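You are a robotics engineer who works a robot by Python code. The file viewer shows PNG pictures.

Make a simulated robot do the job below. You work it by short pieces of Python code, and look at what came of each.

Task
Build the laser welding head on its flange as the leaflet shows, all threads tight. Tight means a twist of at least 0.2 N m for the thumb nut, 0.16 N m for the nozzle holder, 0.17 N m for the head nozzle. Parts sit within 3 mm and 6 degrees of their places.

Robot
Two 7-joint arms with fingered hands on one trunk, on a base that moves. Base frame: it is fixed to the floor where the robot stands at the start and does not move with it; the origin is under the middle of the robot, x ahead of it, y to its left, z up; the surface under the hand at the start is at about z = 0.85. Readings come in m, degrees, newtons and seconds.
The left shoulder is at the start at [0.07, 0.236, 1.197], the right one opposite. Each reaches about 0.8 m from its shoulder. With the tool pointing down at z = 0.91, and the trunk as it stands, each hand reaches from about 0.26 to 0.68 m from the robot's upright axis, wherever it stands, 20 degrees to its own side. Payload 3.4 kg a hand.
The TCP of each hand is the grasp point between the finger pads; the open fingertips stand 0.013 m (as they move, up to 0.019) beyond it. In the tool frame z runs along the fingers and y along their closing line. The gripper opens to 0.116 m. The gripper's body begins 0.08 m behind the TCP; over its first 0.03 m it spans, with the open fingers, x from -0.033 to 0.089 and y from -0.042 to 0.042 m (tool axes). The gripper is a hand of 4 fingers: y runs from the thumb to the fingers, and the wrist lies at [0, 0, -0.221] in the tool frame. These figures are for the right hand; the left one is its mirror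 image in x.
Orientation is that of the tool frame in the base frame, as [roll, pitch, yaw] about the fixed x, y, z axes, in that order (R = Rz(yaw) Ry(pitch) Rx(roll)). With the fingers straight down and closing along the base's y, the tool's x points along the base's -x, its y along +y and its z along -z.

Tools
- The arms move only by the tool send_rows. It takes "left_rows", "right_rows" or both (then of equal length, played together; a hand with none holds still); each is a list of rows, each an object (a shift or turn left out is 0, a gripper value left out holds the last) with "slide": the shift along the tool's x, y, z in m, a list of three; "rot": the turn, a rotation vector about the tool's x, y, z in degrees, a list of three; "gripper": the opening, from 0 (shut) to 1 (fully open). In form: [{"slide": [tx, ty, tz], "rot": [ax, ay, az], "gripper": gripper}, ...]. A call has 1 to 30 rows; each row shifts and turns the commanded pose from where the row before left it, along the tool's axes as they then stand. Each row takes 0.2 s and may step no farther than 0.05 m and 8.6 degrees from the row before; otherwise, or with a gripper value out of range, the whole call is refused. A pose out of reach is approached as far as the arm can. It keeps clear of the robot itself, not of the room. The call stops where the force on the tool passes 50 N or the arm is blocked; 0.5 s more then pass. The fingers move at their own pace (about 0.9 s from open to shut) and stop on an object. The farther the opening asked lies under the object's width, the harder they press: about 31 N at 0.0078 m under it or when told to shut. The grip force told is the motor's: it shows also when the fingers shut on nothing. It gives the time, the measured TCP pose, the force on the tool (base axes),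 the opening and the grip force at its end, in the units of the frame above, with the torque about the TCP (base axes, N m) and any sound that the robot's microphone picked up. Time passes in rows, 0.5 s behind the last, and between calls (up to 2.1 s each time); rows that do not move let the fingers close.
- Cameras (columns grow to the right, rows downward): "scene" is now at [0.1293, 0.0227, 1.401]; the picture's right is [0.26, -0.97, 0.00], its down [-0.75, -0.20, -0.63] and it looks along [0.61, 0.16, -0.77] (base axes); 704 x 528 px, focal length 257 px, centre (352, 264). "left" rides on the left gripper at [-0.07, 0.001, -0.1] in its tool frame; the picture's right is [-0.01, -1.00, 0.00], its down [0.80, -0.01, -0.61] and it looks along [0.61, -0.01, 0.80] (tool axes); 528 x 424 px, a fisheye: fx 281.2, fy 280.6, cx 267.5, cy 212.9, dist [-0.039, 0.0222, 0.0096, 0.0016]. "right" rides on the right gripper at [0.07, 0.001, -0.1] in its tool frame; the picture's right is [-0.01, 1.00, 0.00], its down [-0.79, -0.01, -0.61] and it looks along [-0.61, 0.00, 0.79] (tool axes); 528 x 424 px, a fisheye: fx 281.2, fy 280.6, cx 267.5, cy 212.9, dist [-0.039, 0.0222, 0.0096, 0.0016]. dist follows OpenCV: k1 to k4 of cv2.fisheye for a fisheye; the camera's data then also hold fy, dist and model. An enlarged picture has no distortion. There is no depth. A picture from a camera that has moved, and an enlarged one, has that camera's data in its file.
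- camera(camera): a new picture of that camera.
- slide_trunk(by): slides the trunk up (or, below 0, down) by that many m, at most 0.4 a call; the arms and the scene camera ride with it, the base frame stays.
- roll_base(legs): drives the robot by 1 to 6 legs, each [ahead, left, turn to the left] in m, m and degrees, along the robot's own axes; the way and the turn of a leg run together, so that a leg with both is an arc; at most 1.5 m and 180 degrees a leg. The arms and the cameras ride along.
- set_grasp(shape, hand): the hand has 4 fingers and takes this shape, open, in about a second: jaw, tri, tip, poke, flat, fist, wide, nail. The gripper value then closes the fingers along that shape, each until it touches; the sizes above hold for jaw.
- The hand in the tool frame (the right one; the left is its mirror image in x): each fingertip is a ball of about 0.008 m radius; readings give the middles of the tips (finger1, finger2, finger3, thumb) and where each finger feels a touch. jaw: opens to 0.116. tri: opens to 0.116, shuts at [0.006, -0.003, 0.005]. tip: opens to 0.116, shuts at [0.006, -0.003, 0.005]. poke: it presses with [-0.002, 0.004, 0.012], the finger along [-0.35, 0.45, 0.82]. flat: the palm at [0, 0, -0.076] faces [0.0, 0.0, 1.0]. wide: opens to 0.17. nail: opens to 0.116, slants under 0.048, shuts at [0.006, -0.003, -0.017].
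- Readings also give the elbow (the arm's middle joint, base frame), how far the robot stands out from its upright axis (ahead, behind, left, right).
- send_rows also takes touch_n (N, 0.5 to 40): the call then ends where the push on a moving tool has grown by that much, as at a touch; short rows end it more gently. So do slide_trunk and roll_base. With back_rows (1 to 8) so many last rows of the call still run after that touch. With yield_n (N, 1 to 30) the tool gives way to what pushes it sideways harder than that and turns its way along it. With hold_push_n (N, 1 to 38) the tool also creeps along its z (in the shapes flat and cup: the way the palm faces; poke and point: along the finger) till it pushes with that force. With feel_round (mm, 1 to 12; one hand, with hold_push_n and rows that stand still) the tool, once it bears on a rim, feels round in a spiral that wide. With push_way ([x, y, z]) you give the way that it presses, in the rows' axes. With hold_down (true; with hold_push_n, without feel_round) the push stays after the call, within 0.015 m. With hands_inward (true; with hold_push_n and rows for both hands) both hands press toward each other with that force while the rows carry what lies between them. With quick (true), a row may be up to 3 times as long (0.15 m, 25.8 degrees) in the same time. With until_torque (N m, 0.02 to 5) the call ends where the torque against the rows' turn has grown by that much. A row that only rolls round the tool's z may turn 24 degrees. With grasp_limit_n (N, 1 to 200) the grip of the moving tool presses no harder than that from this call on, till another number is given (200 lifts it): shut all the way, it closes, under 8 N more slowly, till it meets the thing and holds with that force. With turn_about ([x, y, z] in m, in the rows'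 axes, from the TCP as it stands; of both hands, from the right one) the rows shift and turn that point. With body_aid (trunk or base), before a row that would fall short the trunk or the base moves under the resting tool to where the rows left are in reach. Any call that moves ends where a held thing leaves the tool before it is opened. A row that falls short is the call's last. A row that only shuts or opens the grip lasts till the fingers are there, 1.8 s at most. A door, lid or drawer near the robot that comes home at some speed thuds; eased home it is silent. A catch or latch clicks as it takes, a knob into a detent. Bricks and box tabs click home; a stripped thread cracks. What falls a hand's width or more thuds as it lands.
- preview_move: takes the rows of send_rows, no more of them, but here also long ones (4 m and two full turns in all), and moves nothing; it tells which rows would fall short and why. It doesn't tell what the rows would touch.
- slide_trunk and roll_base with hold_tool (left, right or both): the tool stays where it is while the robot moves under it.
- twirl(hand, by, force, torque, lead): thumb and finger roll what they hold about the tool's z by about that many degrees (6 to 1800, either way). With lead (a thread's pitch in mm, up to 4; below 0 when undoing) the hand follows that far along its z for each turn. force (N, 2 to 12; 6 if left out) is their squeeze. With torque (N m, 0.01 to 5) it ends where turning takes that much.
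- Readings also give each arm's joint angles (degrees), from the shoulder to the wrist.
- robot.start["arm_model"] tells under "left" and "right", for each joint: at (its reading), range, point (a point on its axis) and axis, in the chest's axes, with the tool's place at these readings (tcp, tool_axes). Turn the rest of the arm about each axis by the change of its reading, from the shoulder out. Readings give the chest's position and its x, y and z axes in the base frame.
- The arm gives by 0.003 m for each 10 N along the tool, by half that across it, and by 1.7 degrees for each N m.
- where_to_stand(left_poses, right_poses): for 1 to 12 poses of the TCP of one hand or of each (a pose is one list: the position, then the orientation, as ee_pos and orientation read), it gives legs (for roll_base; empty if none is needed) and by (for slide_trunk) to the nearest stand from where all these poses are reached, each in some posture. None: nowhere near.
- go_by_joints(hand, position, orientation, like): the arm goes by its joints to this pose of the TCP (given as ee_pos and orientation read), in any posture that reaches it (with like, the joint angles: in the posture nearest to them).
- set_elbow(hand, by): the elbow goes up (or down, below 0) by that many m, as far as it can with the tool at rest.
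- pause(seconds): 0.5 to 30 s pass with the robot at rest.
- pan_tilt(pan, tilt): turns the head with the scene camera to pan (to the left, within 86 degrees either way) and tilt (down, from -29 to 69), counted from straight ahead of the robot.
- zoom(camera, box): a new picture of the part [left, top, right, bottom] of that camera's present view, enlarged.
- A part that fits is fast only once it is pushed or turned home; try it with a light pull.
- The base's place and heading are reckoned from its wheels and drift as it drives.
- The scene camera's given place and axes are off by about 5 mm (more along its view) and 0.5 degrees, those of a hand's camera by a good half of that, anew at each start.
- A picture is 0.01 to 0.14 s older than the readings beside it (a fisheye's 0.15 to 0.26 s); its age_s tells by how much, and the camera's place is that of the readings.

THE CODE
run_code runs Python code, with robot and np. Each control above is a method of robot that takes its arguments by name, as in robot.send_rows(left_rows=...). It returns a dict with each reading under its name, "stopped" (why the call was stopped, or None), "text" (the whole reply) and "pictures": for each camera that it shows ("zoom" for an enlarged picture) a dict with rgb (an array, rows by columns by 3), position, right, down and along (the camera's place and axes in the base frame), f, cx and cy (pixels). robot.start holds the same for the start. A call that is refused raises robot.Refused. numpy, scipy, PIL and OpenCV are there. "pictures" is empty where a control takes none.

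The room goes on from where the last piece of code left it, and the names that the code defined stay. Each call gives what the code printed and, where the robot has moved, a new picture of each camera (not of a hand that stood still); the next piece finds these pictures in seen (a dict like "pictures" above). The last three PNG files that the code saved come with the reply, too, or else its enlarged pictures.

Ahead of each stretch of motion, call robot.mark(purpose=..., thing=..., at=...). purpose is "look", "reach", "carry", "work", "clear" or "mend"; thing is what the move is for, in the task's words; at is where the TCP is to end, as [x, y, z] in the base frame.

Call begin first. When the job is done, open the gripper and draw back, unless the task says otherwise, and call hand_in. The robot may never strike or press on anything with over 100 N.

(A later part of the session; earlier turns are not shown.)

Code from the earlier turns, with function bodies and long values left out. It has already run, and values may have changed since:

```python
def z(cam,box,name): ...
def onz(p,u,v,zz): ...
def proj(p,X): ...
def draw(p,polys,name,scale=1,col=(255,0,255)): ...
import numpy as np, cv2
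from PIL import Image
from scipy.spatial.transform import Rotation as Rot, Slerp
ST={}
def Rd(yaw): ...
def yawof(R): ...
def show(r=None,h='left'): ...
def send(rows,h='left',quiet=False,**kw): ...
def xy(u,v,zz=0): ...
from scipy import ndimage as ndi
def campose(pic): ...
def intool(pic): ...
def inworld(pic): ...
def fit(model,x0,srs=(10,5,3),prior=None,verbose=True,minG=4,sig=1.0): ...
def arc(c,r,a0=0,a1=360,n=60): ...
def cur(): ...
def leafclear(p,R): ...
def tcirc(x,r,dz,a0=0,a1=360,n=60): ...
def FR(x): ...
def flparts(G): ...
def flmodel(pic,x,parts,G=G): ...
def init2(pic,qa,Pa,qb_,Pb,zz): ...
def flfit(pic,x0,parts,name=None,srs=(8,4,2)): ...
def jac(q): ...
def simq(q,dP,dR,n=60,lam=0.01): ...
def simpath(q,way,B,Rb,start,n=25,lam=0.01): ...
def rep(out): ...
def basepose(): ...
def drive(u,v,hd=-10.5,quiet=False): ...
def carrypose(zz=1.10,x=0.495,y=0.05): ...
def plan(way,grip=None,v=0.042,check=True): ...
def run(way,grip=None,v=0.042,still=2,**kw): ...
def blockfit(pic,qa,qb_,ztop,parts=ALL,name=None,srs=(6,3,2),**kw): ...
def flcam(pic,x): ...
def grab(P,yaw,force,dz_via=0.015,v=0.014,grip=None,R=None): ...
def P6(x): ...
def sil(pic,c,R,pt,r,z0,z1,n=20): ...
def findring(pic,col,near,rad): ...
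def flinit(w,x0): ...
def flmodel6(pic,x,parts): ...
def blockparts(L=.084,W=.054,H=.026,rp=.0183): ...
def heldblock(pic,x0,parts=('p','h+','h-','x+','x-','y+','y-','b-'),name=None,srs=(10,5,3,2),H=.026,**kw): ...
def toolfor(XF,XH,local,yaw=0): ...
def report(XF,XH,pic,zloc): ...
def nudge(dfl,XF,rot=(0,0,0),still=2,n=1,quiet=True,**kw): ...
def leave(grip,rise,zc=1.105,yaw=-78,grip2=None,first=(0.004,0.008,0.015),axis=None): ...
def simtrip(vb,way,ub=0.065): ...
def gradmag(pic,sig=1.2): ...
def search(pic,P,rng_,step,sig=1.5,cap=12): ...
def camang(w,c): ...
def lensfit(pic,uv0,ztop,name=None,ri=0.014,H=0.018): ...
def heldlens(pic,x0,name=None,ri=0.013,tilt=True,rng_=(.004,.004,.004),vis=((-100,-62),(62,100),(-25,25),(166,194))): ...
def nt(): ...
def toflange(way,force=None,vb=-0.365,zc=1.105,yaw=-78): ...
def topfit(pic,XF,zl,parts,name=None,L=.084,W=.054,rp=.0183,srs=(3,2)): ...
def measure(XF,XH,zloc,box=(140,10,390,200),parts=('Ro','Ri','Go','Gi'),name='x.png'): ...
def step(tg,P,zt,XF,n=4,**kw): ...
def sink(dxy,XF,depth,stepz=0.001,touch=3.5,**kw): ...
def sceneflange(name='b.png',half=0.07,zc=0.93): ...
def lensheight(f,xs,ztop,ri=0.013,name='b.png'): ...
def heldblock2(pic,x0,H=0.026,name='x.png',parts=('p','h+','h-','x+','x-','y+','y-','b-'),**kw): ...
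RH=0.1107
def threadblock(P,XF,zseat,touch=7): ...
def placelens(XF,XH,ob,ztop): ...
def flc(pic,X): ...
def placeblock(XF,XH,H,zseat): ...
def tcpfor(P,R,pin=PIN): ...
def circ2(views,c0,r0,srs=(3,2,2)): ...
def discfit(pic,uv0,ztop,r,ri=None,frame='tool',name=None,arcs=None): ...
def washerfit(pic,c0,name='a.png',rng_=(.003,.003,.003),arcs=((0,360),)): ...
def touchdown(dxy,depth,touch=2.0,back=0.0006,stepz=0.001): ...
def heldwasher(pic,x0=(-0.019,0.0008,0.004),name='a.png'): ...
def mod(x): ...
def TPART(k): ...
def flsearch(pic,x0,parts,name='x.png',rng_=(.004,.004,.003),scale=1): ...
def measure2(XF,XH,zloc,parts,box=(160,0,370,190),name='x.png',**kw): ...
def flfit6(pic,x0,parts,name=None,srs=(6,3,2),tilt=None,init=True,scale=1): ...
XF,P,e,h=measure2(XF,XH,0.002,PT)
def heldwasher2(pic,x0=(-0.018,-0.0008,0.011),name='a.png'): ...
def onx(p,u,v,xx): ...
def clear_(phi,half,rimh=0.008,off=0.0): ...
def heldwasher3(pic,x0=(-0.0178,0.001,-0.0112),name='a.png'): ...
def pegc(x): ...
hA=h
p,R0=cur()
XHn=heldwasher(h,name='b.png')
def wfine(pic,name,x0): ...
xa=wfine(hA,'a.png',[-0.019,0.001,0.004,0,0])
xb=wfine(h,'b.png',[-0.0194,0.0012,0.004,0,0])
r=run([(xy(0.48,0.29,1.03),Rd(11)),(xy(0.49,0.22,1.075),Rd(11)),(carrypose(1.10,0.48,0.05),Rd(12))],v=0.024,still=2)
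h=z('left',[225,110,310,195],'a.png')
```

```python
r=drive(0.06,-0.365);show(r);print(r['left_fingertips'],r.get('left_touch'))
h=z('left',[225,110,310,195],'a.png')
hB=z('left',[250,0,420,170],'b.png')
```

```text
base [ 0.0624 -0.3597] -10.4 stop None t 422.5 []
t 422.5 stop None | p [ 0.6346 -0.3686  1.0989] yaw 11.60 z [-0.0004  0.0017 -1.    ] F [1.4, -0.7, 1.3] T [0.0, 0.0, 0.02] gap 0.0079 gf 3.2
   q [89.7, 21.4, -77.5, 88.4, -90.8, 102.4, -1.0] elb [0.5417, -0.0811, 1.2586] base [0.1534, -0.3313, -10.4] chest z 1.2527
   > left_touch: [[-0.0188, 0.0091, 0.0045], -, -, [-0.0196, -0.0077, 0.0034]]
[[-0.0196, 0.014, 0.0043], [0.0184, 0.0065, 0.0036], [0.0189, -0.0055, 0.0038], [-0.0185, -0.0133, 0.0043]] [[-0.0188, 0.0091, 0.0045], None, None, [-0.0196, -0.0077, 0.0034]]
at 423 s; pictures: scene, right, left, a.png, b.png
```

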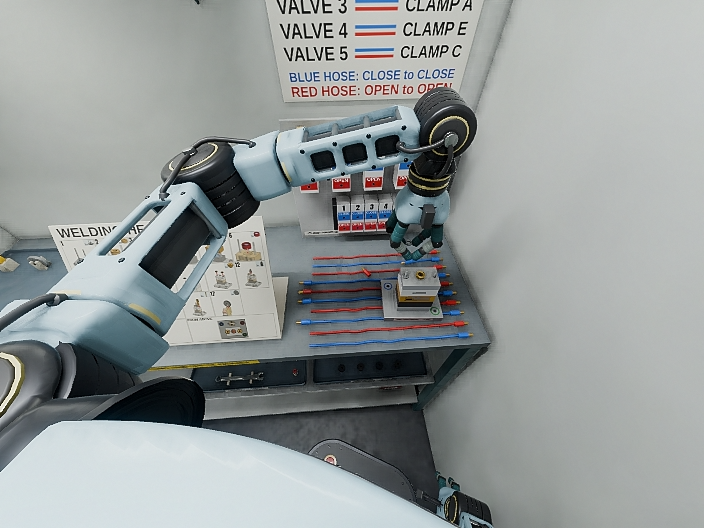

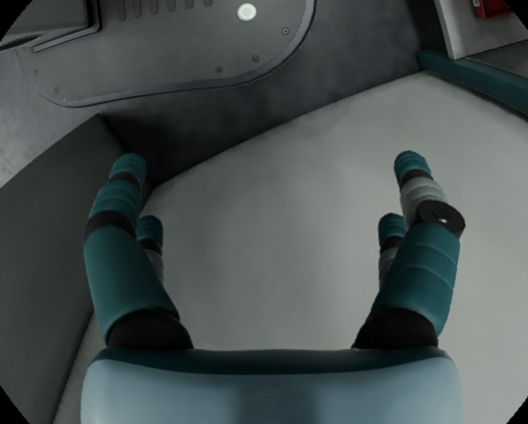

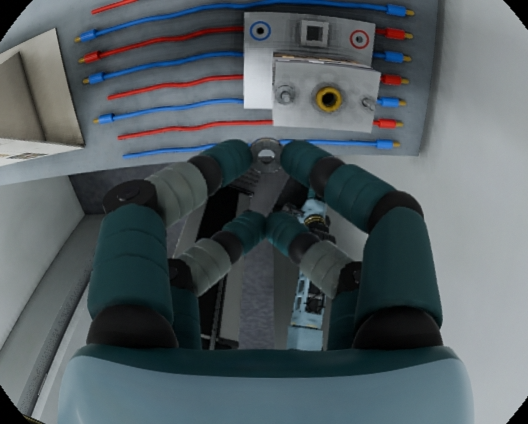

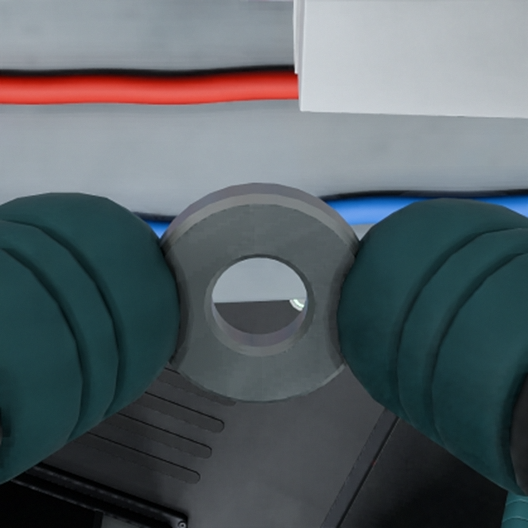

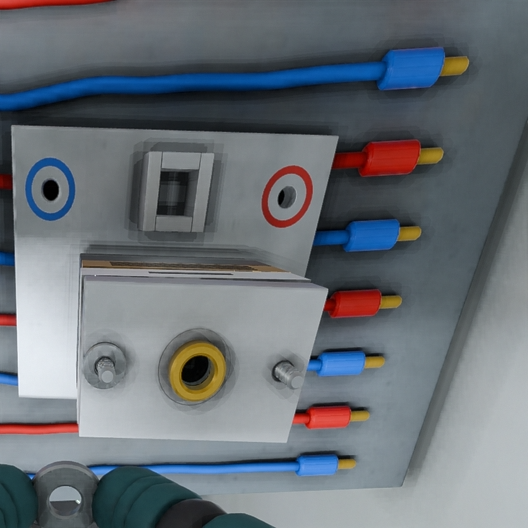

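```python
XHn=heldwasher(h,name='a.png');print(XHn)
hB=z('left',[250,20,400,150],'b.png');w=inworld(hB)
PT2=[TPART(k) for k in('seam','bo','bi','ty+','tx+')]
c,R=P6(XF);q=proj(w,np.array([c+R@[0,0,0.102]]));print(q)
# start from the boss's place in the picture
im=hB['rgb'].astype(float);m=(im[...,0]>150)&(im[...,2]<90)&(im[...,1]>110)
lab,n=ndi.label(m);k=np.argmax(ndi.sum(m,lab,range(1,n+1)))+1;cy_,cx_=ndi.center_of_mass(ndi.binary_fill_holes(lab==k));print(cx_,cy_)
Pb=onz(w,cx_,cy_,XF[2]+0.102);X0=XF.copy();X0[:2]=Pb[:2]
X=flsearch(hB,X0,PT2+['Ro','Ri',('tip',-1),('tip',1)],'b.png',rng_=(.003,.003,.003));print(X,XF)
```

```text
fit [-0.0204  0.001   0.0016 -0.0139 -0.0247  0.0039] n 116 of 110 inl 0.90 med 0.33 px
[-0.0204  0.001   0.0016  0.     -0.0139 -0.0247]
[[223.7352 382.5499]]
451.6807228915663 428.50602409638554
fit [  0.6598  -0.47     0.8885 101.7264] n 182 of 348 inl 0.77 med 0.58 px
[  0.6598  -0.47     0.8885 101.7264   0.       0.    ] [  0.6615  -0.4076   0.8903 100.751    0.       0.    ]
at 423 s; pictures: a.png, b.png
```

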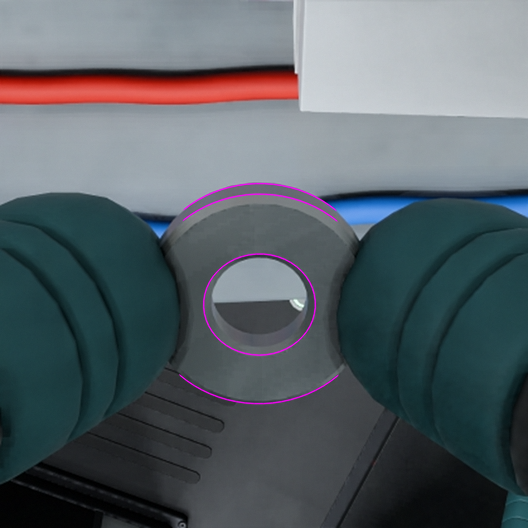

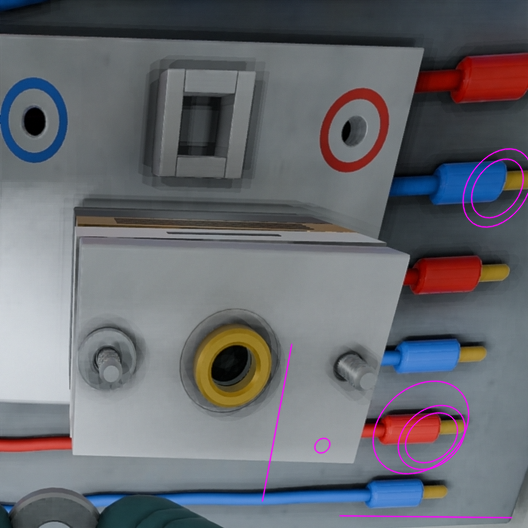

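```python
def flfrom(pic,px,parts,name='b.png',zl=0.102,**kw):
    w=inworld(pic);Pb=onz(w,*px,XF[2]+zl);X0=XF.copy();X0[:2]=Pb[:2]
    return flsearch(pic,X0,parts,name,**kw)
X=flfrom(hB,(234,368),PT2+['Ro','Ri',('tip',-1),('tip',1)],rng_=(.003,.003,.003));print(X,XF)
```

```text
fit [  0.6652  -0.4091   0.8891 100.6058] n 344 of 348 inl 0.82 med 0.28 px
[  0.6652  -0.4091   0.8891 100.6058   0.       0.    ] [  0.6615  -0.4076   0.8903 100.751    0.       0.    ]
at 423 s; pictures: b.png
```

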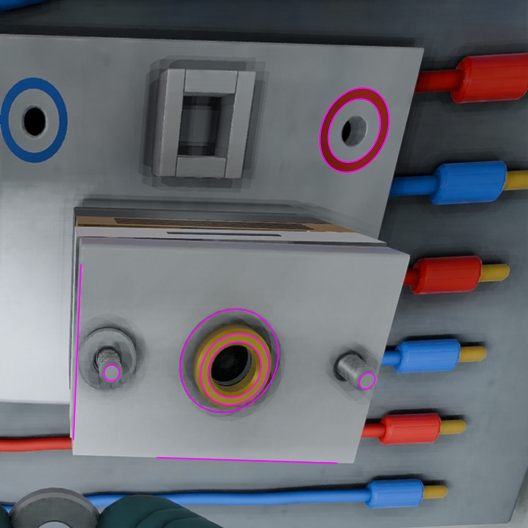

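```python
XF=X.copy();XHn=np.array([-0.0197,0.001,0.003,0,0,0])
T,R=toolfor(XF,XHn,[-0.033,0,RH+0.016],yaw=90);print(T,yawof(R))
robot.mark(purpose='carry',thing='second washer',at=(T-[0,0,0.024]).tolist())
r=run([(T+[0,0,.03],R),(T,R)],v=0.02)
X,P,e,h=measure2(XF,XHn,0.0,[TPART(k) for k in('seam','bo','bi','ty-','tx-')]+[('tip',-1),'Ro','Ri'],box=(150,20,330,200),name='b.png');print(X)
h2=z('left',[225,110,310,195],'a.png')
```

```text
[ 0.6521 -0.4462  1.0188] 10.6058154991314
  q end [ 84.   5. -84.  68. -97.  93.  -6.] q2max 21 q1min 84 q4max 88 q5min -97 q6max 102 q7 -6..-1 elbow vmax -0.226 err 0.0000 leaf 0.246
   9 every row is in reach
t 424.9 stop None | p [ 0.6507 -0.4448  1.0198] yaw 10.70 z [-0.0038  0.0011 -1.    ] F [-0.2, -1.2, -0.3] T [0.0, 0.0, -0.01] gap 0.0074 gf 3.6
   q [84.3, 5.2, -83.8, 68.5, -97.3, 93.1, -6.0] elb [0.5369, -0.1623, 1.2283] base [0.1534, -0.3313, -10.4] chest z 1.2528
   > left_mean force: [0.24, -0.01, 0.11]
   > left_touch: [[-0.0197, 0.008, 0.0058], -, -, [-0.0191, -0.0075, 0.0053]]
   > right_mean force: [0.29, -0.2, 0.16]
   > left joints allow a turn about the tool's z of: [160.0, -180.0]
   cam-pose [ 0.6503 -0.4449  1.0194] yaw 10.87 z [-0.003   0.0002 -1.    ]
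fit [  0.6643  -0.4069   0.89   100.4433] n 310 of 324 inl 0.79 med 0.28 px
  part in flange frame (mm) [-33.69   0.95 126.38] rot [ 0.09 -0.16 90.43]
[  0.6643  -0.4069   0.89   100.4433   0.       0.    ]
at 425 s; pictures: scene, left, b.png, a.png
```

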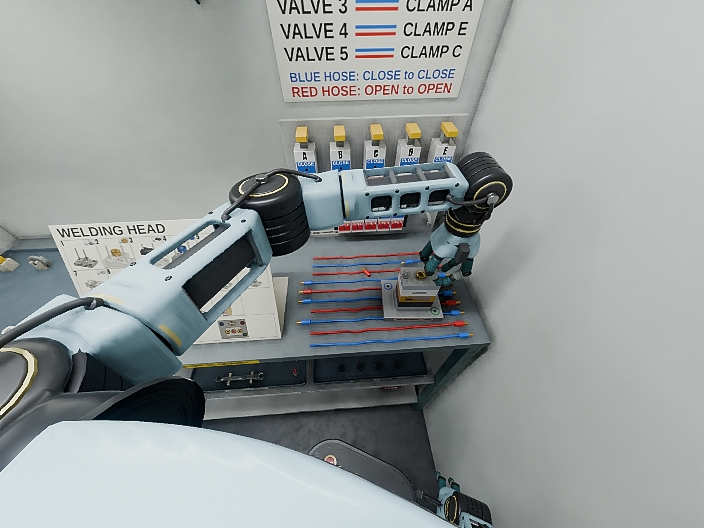

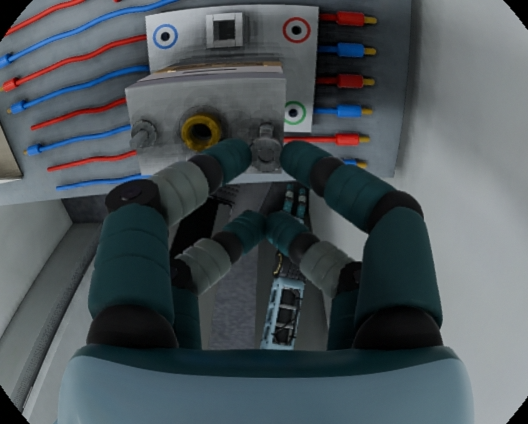

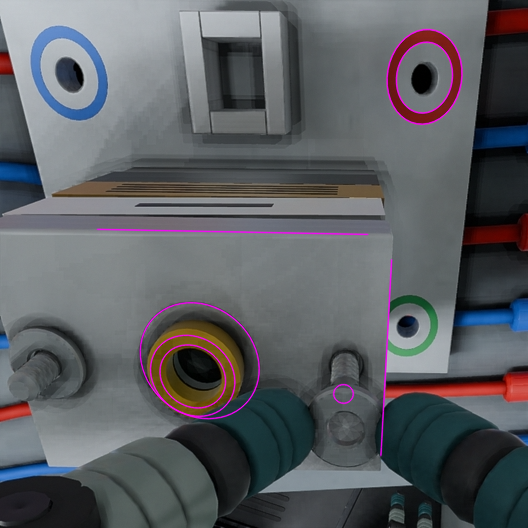

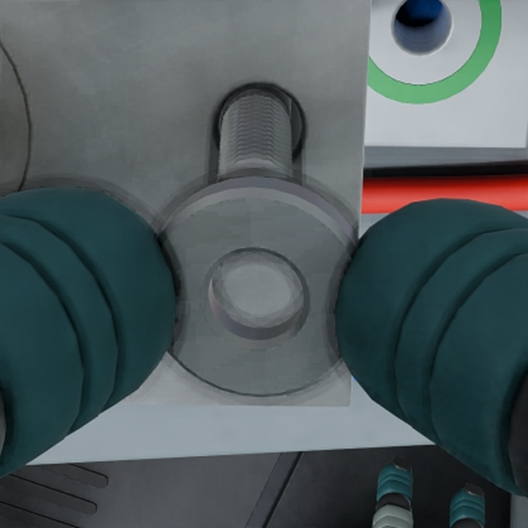

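```python
t=intool(h2);cw=onz(t,259,294,0.0045);print(cw)
XHn=np.array([*cw,0,0,0]);XF=X.copy();P,e=report(XF,XHn,h,0.0)
r=step((-0.033*0.8+P[0]*0.2,P[1]*0.2),P,RH+0.0035,XF,n=5);print(r['left_fingertips'],r.get('left_touch'))
h2=z('left',[225,110,310,195],'a.png');t=intool(h2)
X,P,e,h=measure2(XF,XHn,0.0,[TPART(k) for k in('seam','bo','bi','ty-','tx-')]+['Ro','Ri'],box=(150,20,330,200),name='b.png')
```

```text
[-0.0199  0.001   0.0045]
  part in flange frame (mm) [-33.66   0.77 124.88] rot [ 0.09 -0.16 90.43]
[[-0.0191, 0.0091, 0.0034], [0.0194, 0.0069, 0.0042], [0.0189, -0.0055, 0.0038], [-0.0183, -0.0098, 0.0028]] [[-0.0212, 0.0034, 0.0068], None, None, [-0.0195, -0.003, 0.0046]]
fit [  0.6656  -0.4077   0.8897 100.4222] n 295 of 300 inl 0.82 med 0.31 px
  part in flange frame (mm) [-34.56   1.39 114.35] rot [ 0.19  0.03 90.49]
at 427 s; pictures: scene, left, a.png, b.png
```

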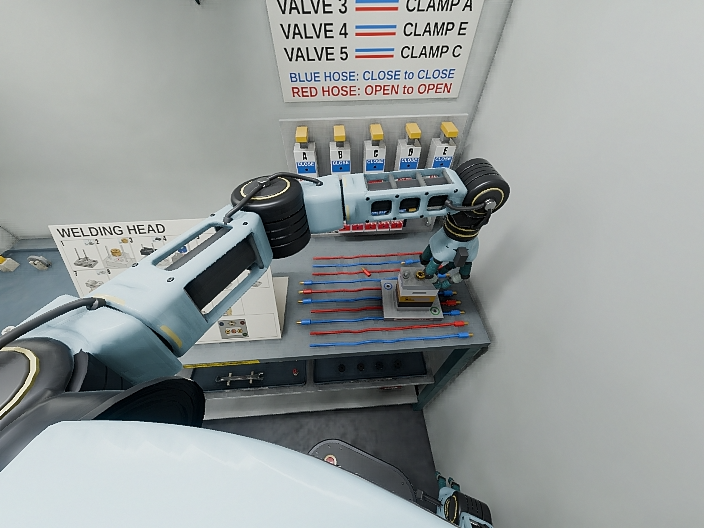

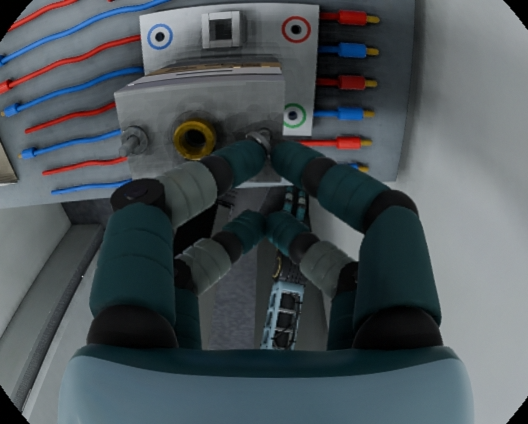

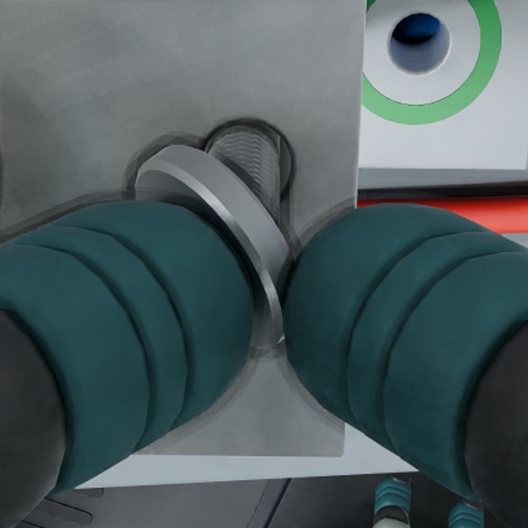

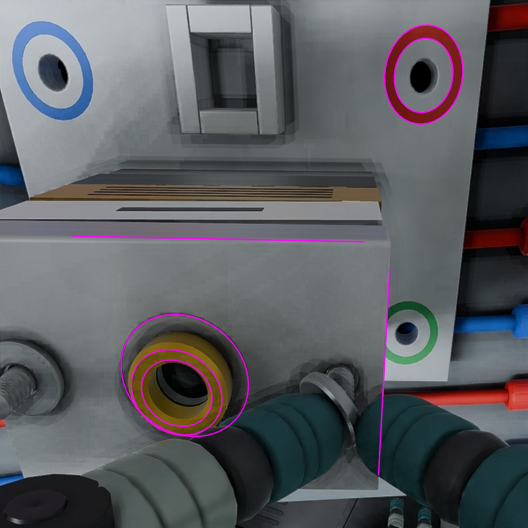

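```python
h2=z('left',[240,115,295,170],'a.png')
h3=z('scene',[415,260,455,290],'b.png')
print(ST['left_fingertips'],ST['left_touch'],ST['left_gripper_force'],ST['left_force'],ST['left_mean force'],ST['stopped'])
pc,Rc=campose(h2);c,R=P6(X);print('rod tip in tool',Rc.T@(c+R@[-0.033,0,RH]-pc),'plate z',Rc.T@(c+R@[-0.033,0,0.094]-pc))
```

```text
[[-0.0191, 0.0091, 0.0034], [0.0194, 0.0069, 0.0042], [0.0189, -0.0055, 0.0038], [-0.0183, -0.0098, 0.0028]] [[-0.0212, 0.0034, 0.0068], None, None, [-0.0195, -0.003, 0.0046]] 2.4 [0.8, -0.2, 0.6] [-0.24, -0.42, 0.62] None
rod tip in tool [-0.0213  0.0026  0.0081] plate z [-0.0213  0.0026  0.0248]
at 427 s; pictures: a.png, b.png
```

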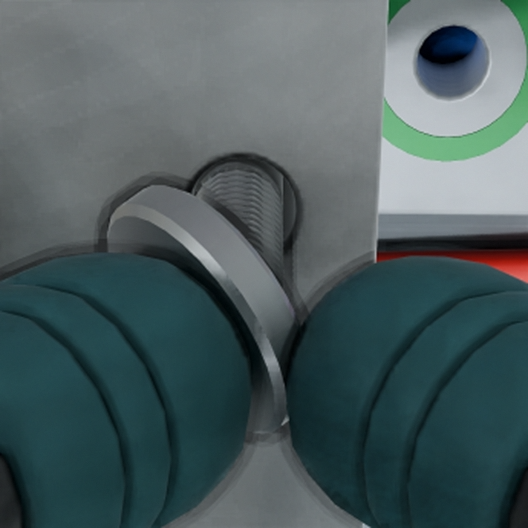

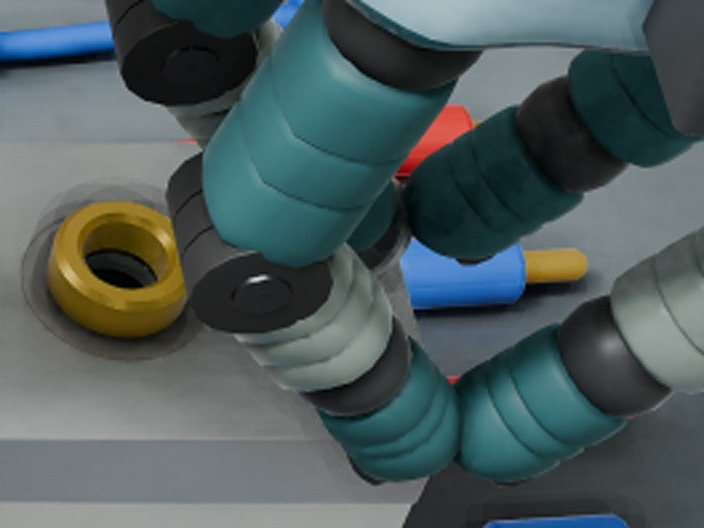

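```python
from scipy.optimize import least_squares
t=intool(h2)
top=np.array([(112,212),(122,204),(138,204),(165,215),(195,240),(225,275),(250,315),(270,360),(283,400),(287,425),(270,437),(252,438)],float)
bot=np.array([(150,186),(170,187),(195,197),(220,216),(250,248),(275,280),(297,315)],float)
def circ(x,zz,r=0.008):
    Rw=Rot.from_rotvec([x[3],x[4],0]).as_matrix();return arc([0,0,zz],r,n=360)@Rw.T+x[:3]
def res(x):
    o=[]
    for pts,zz in ((top,-0.0007),(bot,0.0009)):
        q=proj(t,circ(x,zz));o+=[np.min(np.linalg.norm(q-p_,axis=1)) for p_ in pts]
    return np.array(o)
sols=[]
for a in (0.5,0.8,1.1):
    for b in (-0.6,-0.2,0.2,0.6):
        s=least_squares(res,[-0.021,0.003,0.009,a,b],x_scale=[.001,.001,.001,.1,.1],loss='soft_l1',f_scale=3);sols.append((s.cost,s.x))
sols.sort(key=lambda s:s[0])
for s in sols[:5]: print(round(s[0],1),s[1])
x=sols[0][1]
tipc=Rc.T@(c+R@[-0.033,0,RH]-pc)
draw(t,[circ(x,-0.0007),circ(x,0.0009),circ(x,-0.001,0.0035),circ(x,0.001,0.0035),arc(tipc,0.002),arc(tipc+[0,0,0.002],0.003),arc(tipc+[0,0,0.0167],0.003)],'a.png',1)
Rw=Rot.from_rotvec([x[3],x[4],0]).as_matrix();print('tip in washer frame (mm)',Rw.T@(tipc-x[:3])*1000)
```

```text
113.1 [-0.022   0.0041  0.0066  0.8809 -0.3797]
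113.1 [-0.0221  0.0041  0.0065  0.8816 -0.3811]
113.1 [-0.022   0.0041  0.0067  0.8796 -0.3802]
113.2 [-0.0221  0.0041  0.0064  0.8812 -0.3824]
113.2 [-0.0221  0.004   0.0063  0.8825 -0.383 ]
tip in washer frame (mm) [1.4204 0.1077 1.7701]
at 427 s; pictures: a.png
```

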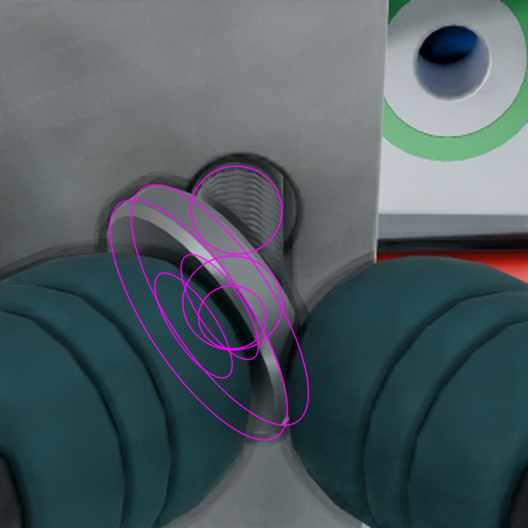

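```python
robot.mark(purpose='mend',thing='second washer',at=(pc+Rc@np.array([-0.002,-0.008,-0.002])).tolist())
r=send([{'slide':[-0.0004,-0.0012,0]}]*3+[{},{},{}]);print(r['left_fingertips'],r.get('left_touch'))
h2=z('left',[240,115,295,170],'a.png')
def rodtip():
    hh=z('left',[150,20,330,200],'b.png');X_=flsearch(hh,X,[TPART(k) for k in('seam','bo','bi','ty-','tx-')]+['Ro','Ri'],'b.png')
    pc,Rc=campose(hh);c,R=P6(X_);return Rc.T@(c+R@[-0.033,0,RH]-pc)
print('rod tip in tool',rodtip())
```

```text
t 428.1 stop None | p [ 0.6531 -0.4461  1.0095] yaw 10.40 z [-0.0055  0.0008 -1.    ] F [-1.4, 0.2, 0.5] T [0.03, -0.02, 0.03] gap 0.005 gf 3.3
   q [83.5, 4.2, -84.5, 66.6, -97.8, 92.1, -7.2] elb [0.5327, -0.1663, 1.2249] base [0.1534, -0.3313, -10.4] chest z 1.2528
   > left_mean force: [-0.5, 0.47, 1.43]
   > left_touch: [[-0.0186, 0.0068, 0.0078], -, -, -]
   > right_mean force: [0.04, 0.29, 0.05]
   > left joints allow a turn about the tool's z of: [160.0, -180.0]
[[-0.0187, 0.0098, 0.003], [0.0194, 0.0069, 0.0042], [0.0189, -0.0055, 0.0038], [-0.0183, -0.0098, 0.0028]] [[-0.0186, 0.0068, 0.0078], None, None, None]
fit [  0.6645  -0.4072   0.8895 100.3221] n 280 of 300 inl 0.78 med 0.27 px
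rod tip in tool [-0.0189  0.0047  0.0081]
at 428 s; pictures: scene, a.png, b.png
```

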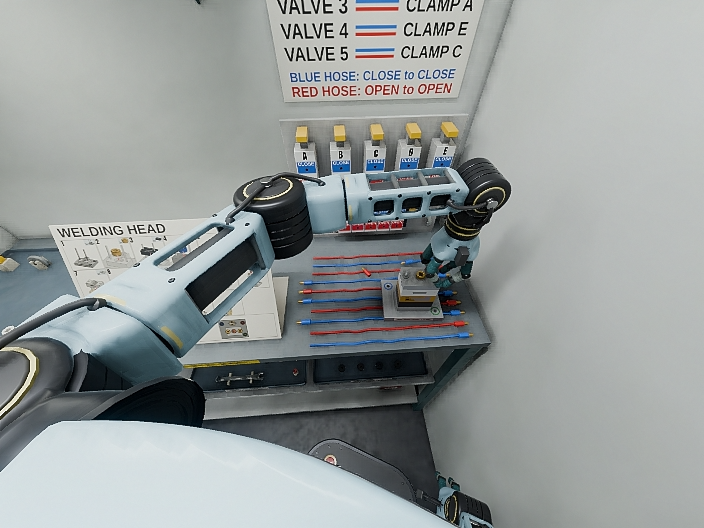

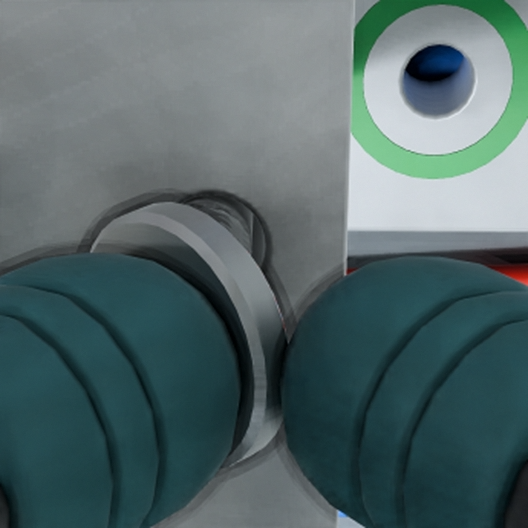

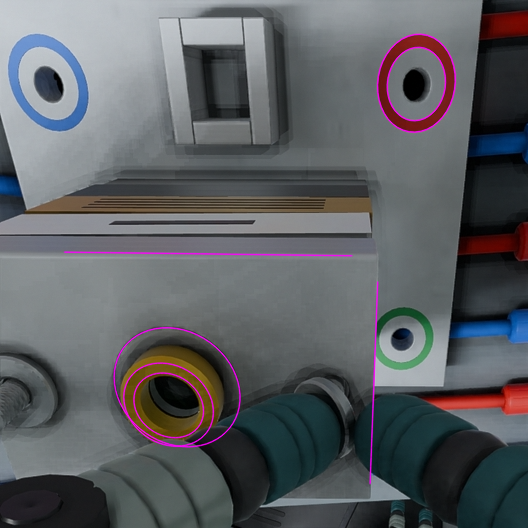

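```python
t=intool(h2)
def tiltfit(top,bot,x0,tipc,name='a.png'):
    top=np.array(top,float);bot=np.array(bot,float)
    def res(x):
        o=[]
        for pts,zz in ((top,-0.0007),(bot,0.0009)):
            q=proj(t,circ(x,zz));o+=[np.min(np.linalg.norm(q-p_,axis=1)) for p_ in pts]
        return np.array(o+[(x[2]-x0[2])/0.0005])
    s=least_squares(res,x0,x_scale=[.001,.001,.001,.1,.1],loss='soft_l1',f_scale=3);x=s.x
    draw(t,[circ(x,-0.0007),circ(x,0.0009),circ(x,-0.001,0.0035),circ(x,0.001,0.0035),arc(tipc,0.002),arc(tipc+[0,0,0.002],0.003),arc(tipc+[0,0,0.0167],0.003)],name,1)
    Rw=Rot.from_rotvec([x[3],x[4],0]).as_matrix();print(s.cost,x,'tilt',np.degrees(np.hypot(x[3],x[4])),'tip in washer frame (mm)',Rw.T@(tipc-x[:3])*1000);return x
tipc=np.array([-0.0189,0.0047,0.0081])
x=tiltfit([(93,242),(110,223),(135,214),(165,217),(200,240),(230,275),(252,320),(265,370),(266,410),(255,442),(232,464)],[(135,207),(165,202),(195,208),(225,227),(255,265),(277,310),(284,340),(280,420),(265,447)],np.array([-0.019,0.005,0.0075,0.7,-0.1]),tipc)
```

```text
41.02432261613457 [-0.0198  0.0057  0.0082  0.7735 -0.0302] tilt 44.350300956887935 tip in washer frame (mm) [ 0.9148 -0.77    0.6205]
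at 428 s; pictures: a.png
```

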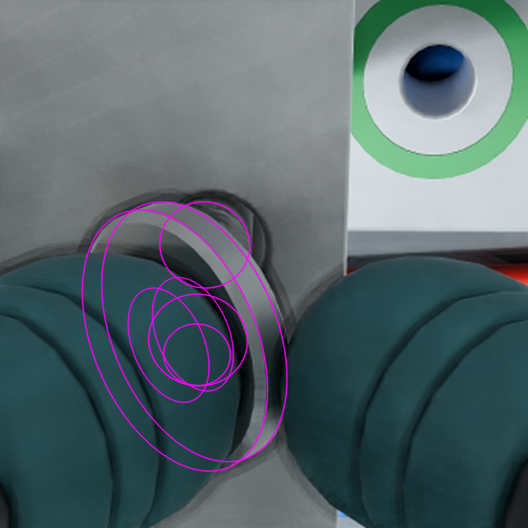

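```python
r=send([{'slide':[0,-0.0014,-0.0006]},{'slide':[0,-0.0014,-0.0005]},{'slide':[0,-0.0014,-0.0002]},{},{},{}]);print(r['left_fingertips'],r.get('left_touch'))
h2=z('left',[235,115,290,170],'a.png')
tipc=rodtip();print('rod tip in tool',tipc)
```

```text
t 429.2 stop stopped in row 4 (left hand): the held thing left the tool; the commanded pose is now the measured one | p [ 0.6521 -0.4492  1.0107] yaw 10.40 z [-0.0037  0.0011 -1.    ] F [0.1, 1.2, 1.1] T [0.02, -0.05, 0.03] gap 0.0035 gf 3.4
   q [83.7, 3.8, -84.5, 66.2, -97.8, 92.2, -7.2] elb [0.5317, -0.1688, 1.2266] base [0.1534, -0.3313, -10.4] chest z 1.2528
   > left_touch: [[-0.0187, 0.009, 0.0109], -, -, -]
   > left joints allow a turn about the tool's z of: [160.0, -180.0]
   > stopped in row 4 (left hand): the held thing left the tool; the commanded pose is now the measured one
[[-0.0187, 0.0098, 0.003], [0.0187, 0.0059, 0.0036], [0.0189, -0.0055, 0.0038], [-0.0192, -0.0078, 0.0029]] [[-0.0187, 0.009, 0.0109], None, None, None]
fit [  0.6645  -0.4063   0.8891 100.4725] n 295 of 300 inl 0.77 med 0.30 px
rod tip in tool [-0.0194  0.0077  0.0096]
at 429 s; pictures: scene, a.png, b.png
```

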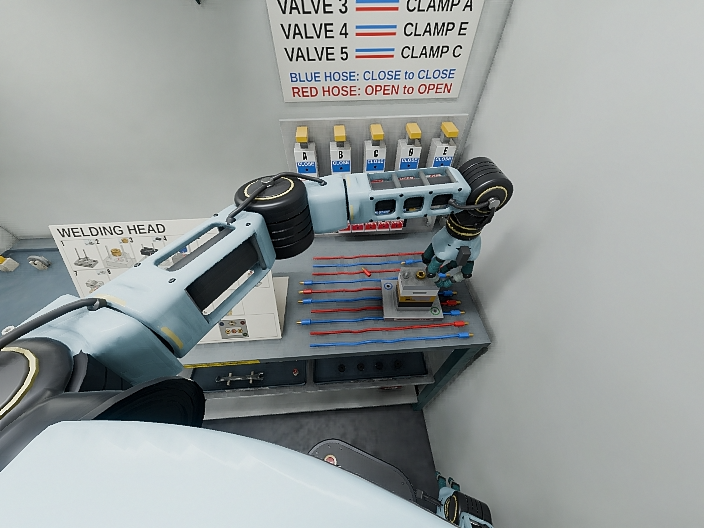

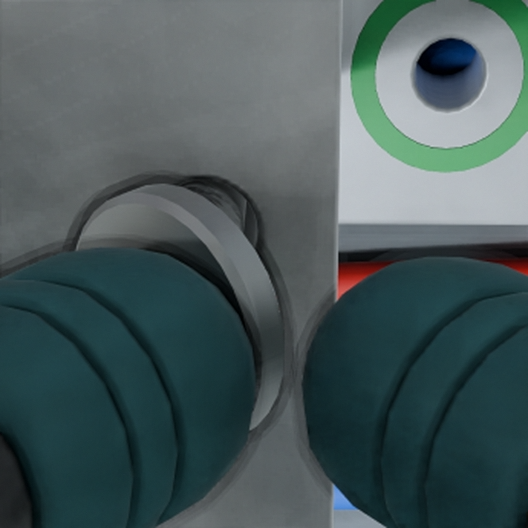

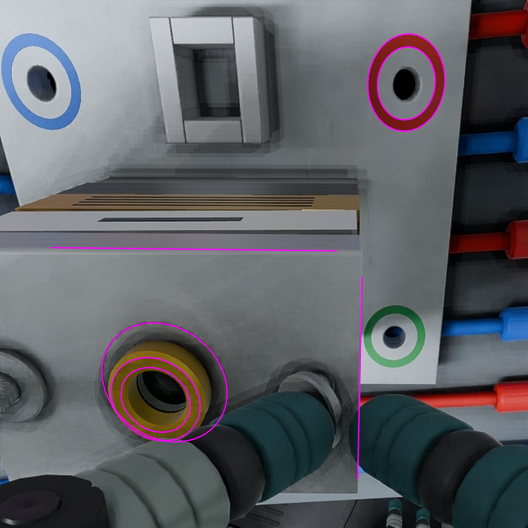

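```python
t=intool(h2)
x=tiltfit([(80,232),(100,208),(130,196),(160,200),(195,225),(225,262),(255,310),(270,360),(270,400),(255,425)],[(120,192),(150,184),(180,187),(215,205),(245,240),(270,285),(283,340),(281,390),(268,418)],np.array([-0.0195,0.008,0.0105,0.55,-0.0]),tipc)
```

```text
48.818757516771974 [-0.0202  0.0081  0.0107  0.7166 -0.1382] tilt 41.81482216406006 tip in washer frame (mm) [ 0.6462 -1.0368 -0.5814]
at 429 s; pictures: a.png
```

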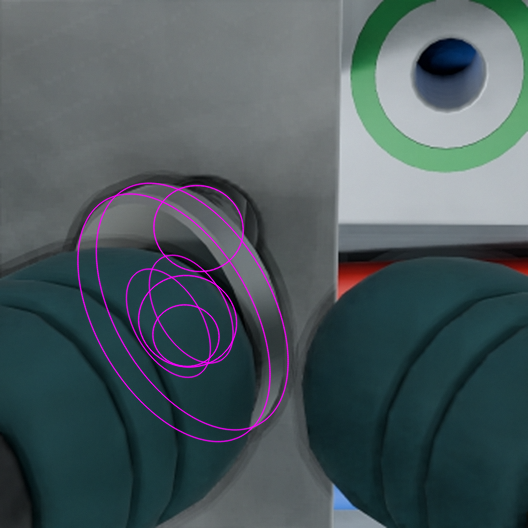

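```python
r=send([{'gripper':0.12},{},{},{}]);print(r['left_fingertips'],r.get('left_touch'))
h2=z('left',[220,100,300,180],'a.png')
```

```text
t 430.6 stop None | p [ 0.653  -0.4485  1.0104] yaw 10.40 z [-0.0055  0.0008 -1.    ] F [0.6, -0.9, 0.3] T [0.01, 0.01, 0.02] gap 0.0149 gf 0.1
   q [83.6, 3.9, -84.5, 66.2, -97.8, 92.1, -7.3] elb [0.534, -0.167, 1.2269] base [0.1534, -0.3314, -10.4] chest z 1.2527
   > left_mean force: [-0.31, 0.44, 1.11]
   > right_mean force: [-0.05, -0.11, -0.01]
   > left joints allow a turn about the tool's z of: [160.0, -180.0]
[[-0.0189, 0.0149, 0.0049], [0.0186, 0.0143, 0.004], [0.0184, -0.0138, 0.0043], [-0.0191, -0.0153, 0.0041]] None
at 431 s; pictures: scene, left, a.png
```

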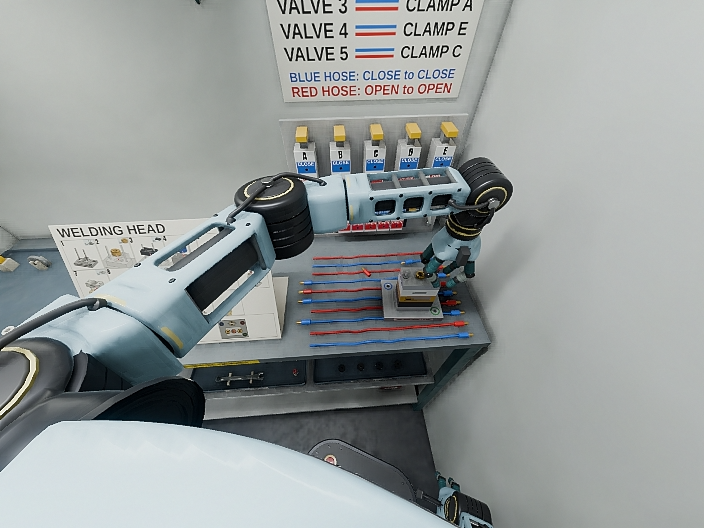

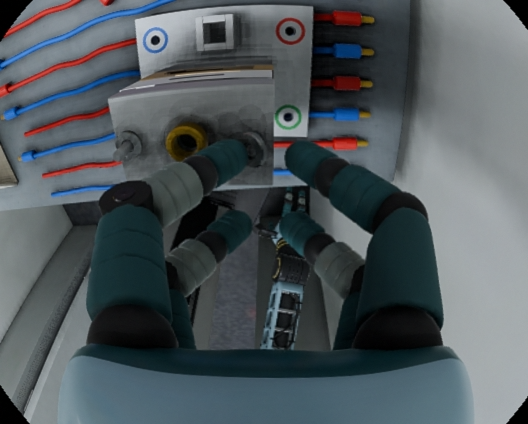

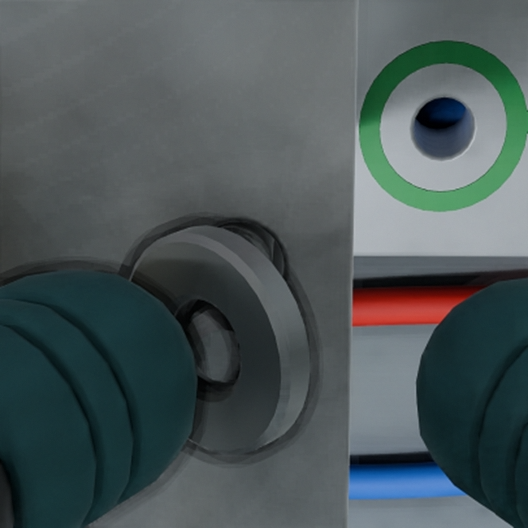

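```python
h2=z('left',[232,122,280,170],'c.png');t=intool(h2)
tipc=rodtip();print(tipc)
def cvw(x):
    Rw=Rot.from_rotvec([x[3],x[4],0]).as_matrix()
    return [P@Rw.T+x[:3] for P in (arc([0,0,-.001],.0076,170,360,40),arc([0,0,-.0006],.008,170,360,40),arc([0,0,.0008],.008,180,330,40),arc([0,0,-.001],.0039,180,360,30))]
x=fit(lambda x:[(t,P) for P in cvw(x)],[-0.0198,0.0075,0.0105,0.70,-0.1],srs=(14,8,4,3),minG=0.5)
draw(t,cvw(x)+[arc(tipc,0.002)],'a.png',1);print(x,np.degrees(np.hypot(x[3],x[4])))
Image.fromarray(np.clip(h2['rgb'].astype(float)*1.8,0,255).astype(np.uint8)).save('c.png')
```

```text
fit [  0.6651  -0.4076   0.8908 100.2344] n 284 of 300 inl 0.81 med 0.26 px
[-0.0193  0.007   0.0086]
fit [-0.0249  0.0079 -0.0008  0.615  -0.0939] n 144 of 150 inl 0.41 med 1.26 px
[-0.0249  0.0079 -0.0008  0.6151 -0.0939] 35.64816885166664
at 431 s; pictures: b.png, a.png, c.png
```

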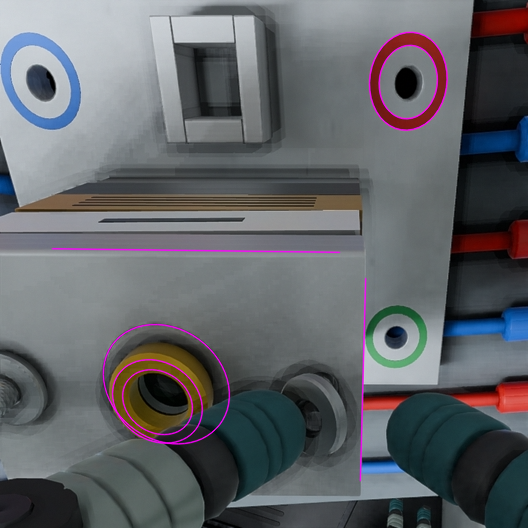

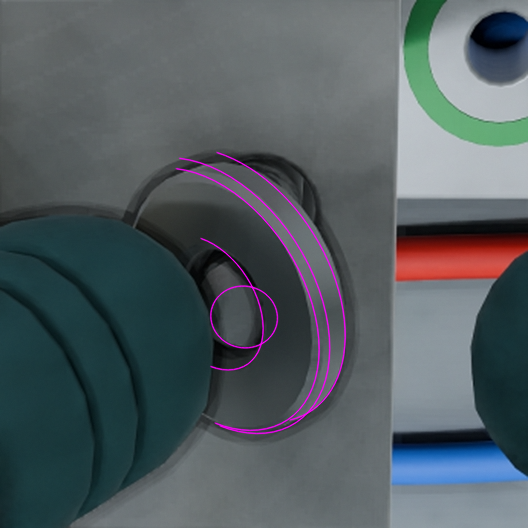

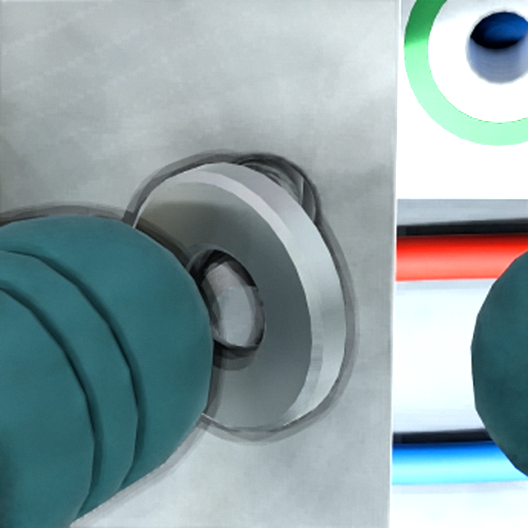

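```python
r=send([{'slide':[0,0,-0.003]},{'slide':[0,0,-0.0035]},{'slide':[0,-0.002,-0.002]},{'slide':[0,-0.003,0]},{'slide':[0,-0.002,0]},{},{}]);print(r['left_fingertips'],r.get('left_touch'))
tipc=rodtip();print(tipc)
h2=z('left',[205,100,285,180],'a.png')
h3=z('scene',[415,260,455,290],'c.png')
```

```text
t 432.1 stop None | p [ 0.6542 -0.4569  1.0166] yaw 10.40 z [-0.0055  0.0008 -1.    ] F [0.4, 0.4, -0.3] T [0.04, 0.04, 0.02] gap 0.0146 gf 0.2
   q [84.5, 2.1, -84.1, 63.9, -97.3, 92.8, -7.8] elb [0.5314, -0.1785, 1.2282] base [0.1534, -0.3313, -10.4] chest z 1.2528
   > left_mean force: [-0.13, -0.06, -0.36]
   > right_mean force: [-0.05, -0.24, -0.11]
   > left joints allow a turn about the tool's z of: [160.0, -180.0]
[[-0.0189, 0.0149, 0.0049], [0.0186, 0.0143, 0.004], [0.0184, -0.0138, 0.0043], [-0.0191, -0.0153, 0.0041]] None
fit [  0.665   -0.408    0.8896 100.4384] n 297 of 300 inl 0.82 med 0.28 px
[-0.0196  0.0139  0.0169]
at 432 s; pictures: scene, left, b.png, a.png, c.png
```

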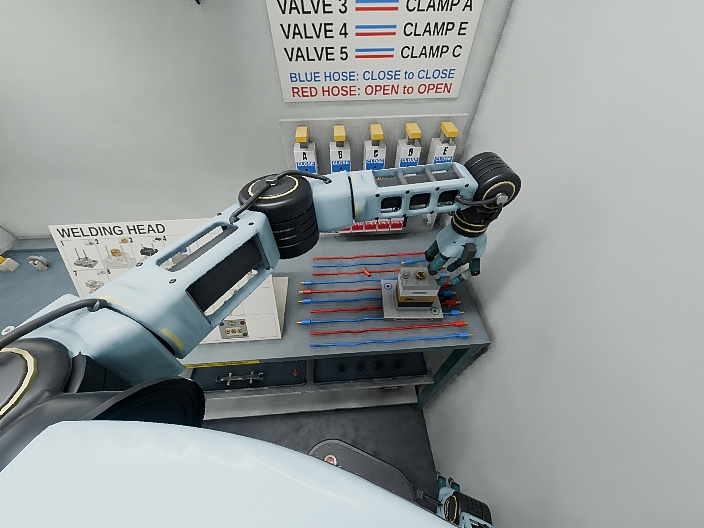

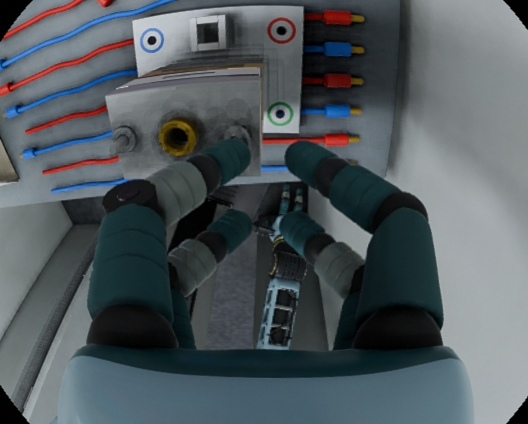

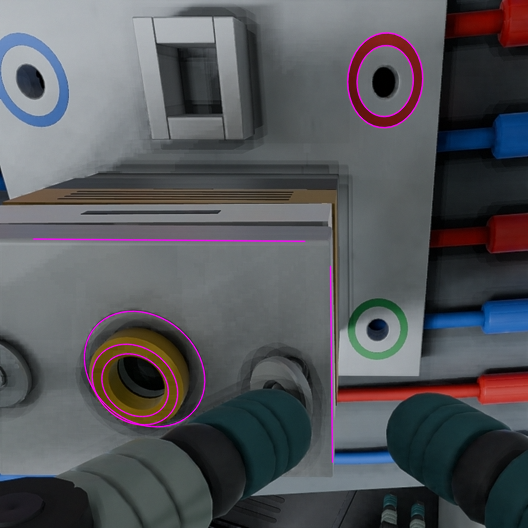

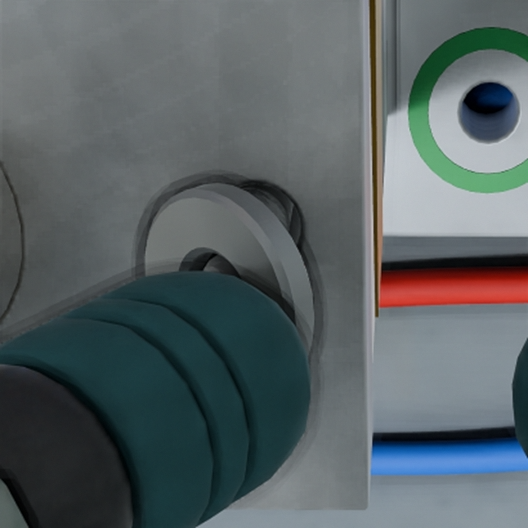

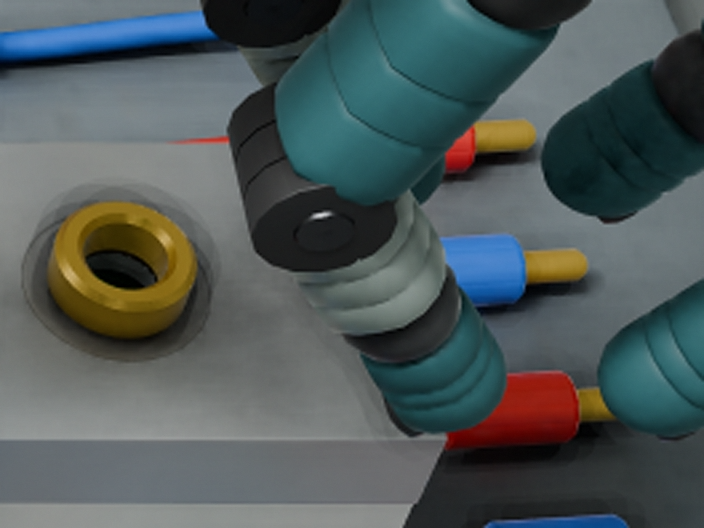

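```python
r=send([{'slide':[0,-0.0015,0]},{'slide':[0,-0.0015,0.0002]},{'slide':[0,-0.0015,0.0005]},{'slide':[0,-0.0013,0.0008]},{'slide':[0,-0.0012,0.0008]},{},{}],touch_n=3);print(r['left_fingertips'],r.get('left_touch'))
tipc=rodtip();print(tipc)
h2=z('left',[195,100,275,180],'a.png')
h3=z('scene',[415,260,455,290],'c.png')
```

```text
t 433.7 stop None | p [ 0.6576 -0.4619  1.0154] yaw 10.40 z [-0.0055  0.0008 -1.    ] F [-0.9, 0.3, 0.4] T [-0.03, -0.04, -0.01] gap 0.0146 gf 0.1
   q [84.5, 0.4, -84.2, 61.2, -97.4, 92.4, -8.8] elb [0.5285, -0.1862, 1.2285] base [0.1534, -0.3313, -10.4] chest z 1.2528
   > left_mean force: [0.58, -0.3, -0.05]
   > right_mean force: [0.23, -0.21, -0.04]
   > left joints allow a turn about the tool's z of: [160.0, -180.0]
[[-0.0189, 0.0149, 0.0049], [0.0186, 0.0143, 0.004], [0.0184, -0.0138, 0.0043], [-0.0191, -0.0153, 0.0041]] None
fit [  0.6654  -0.4081   0.8897 100.3233] n 297 of 300 inl 0.83 med 0.33 px
[-0.018   0.0202  0.0147]
at 434 s; pictures: scene, left, b.png, a.png, c.png
```

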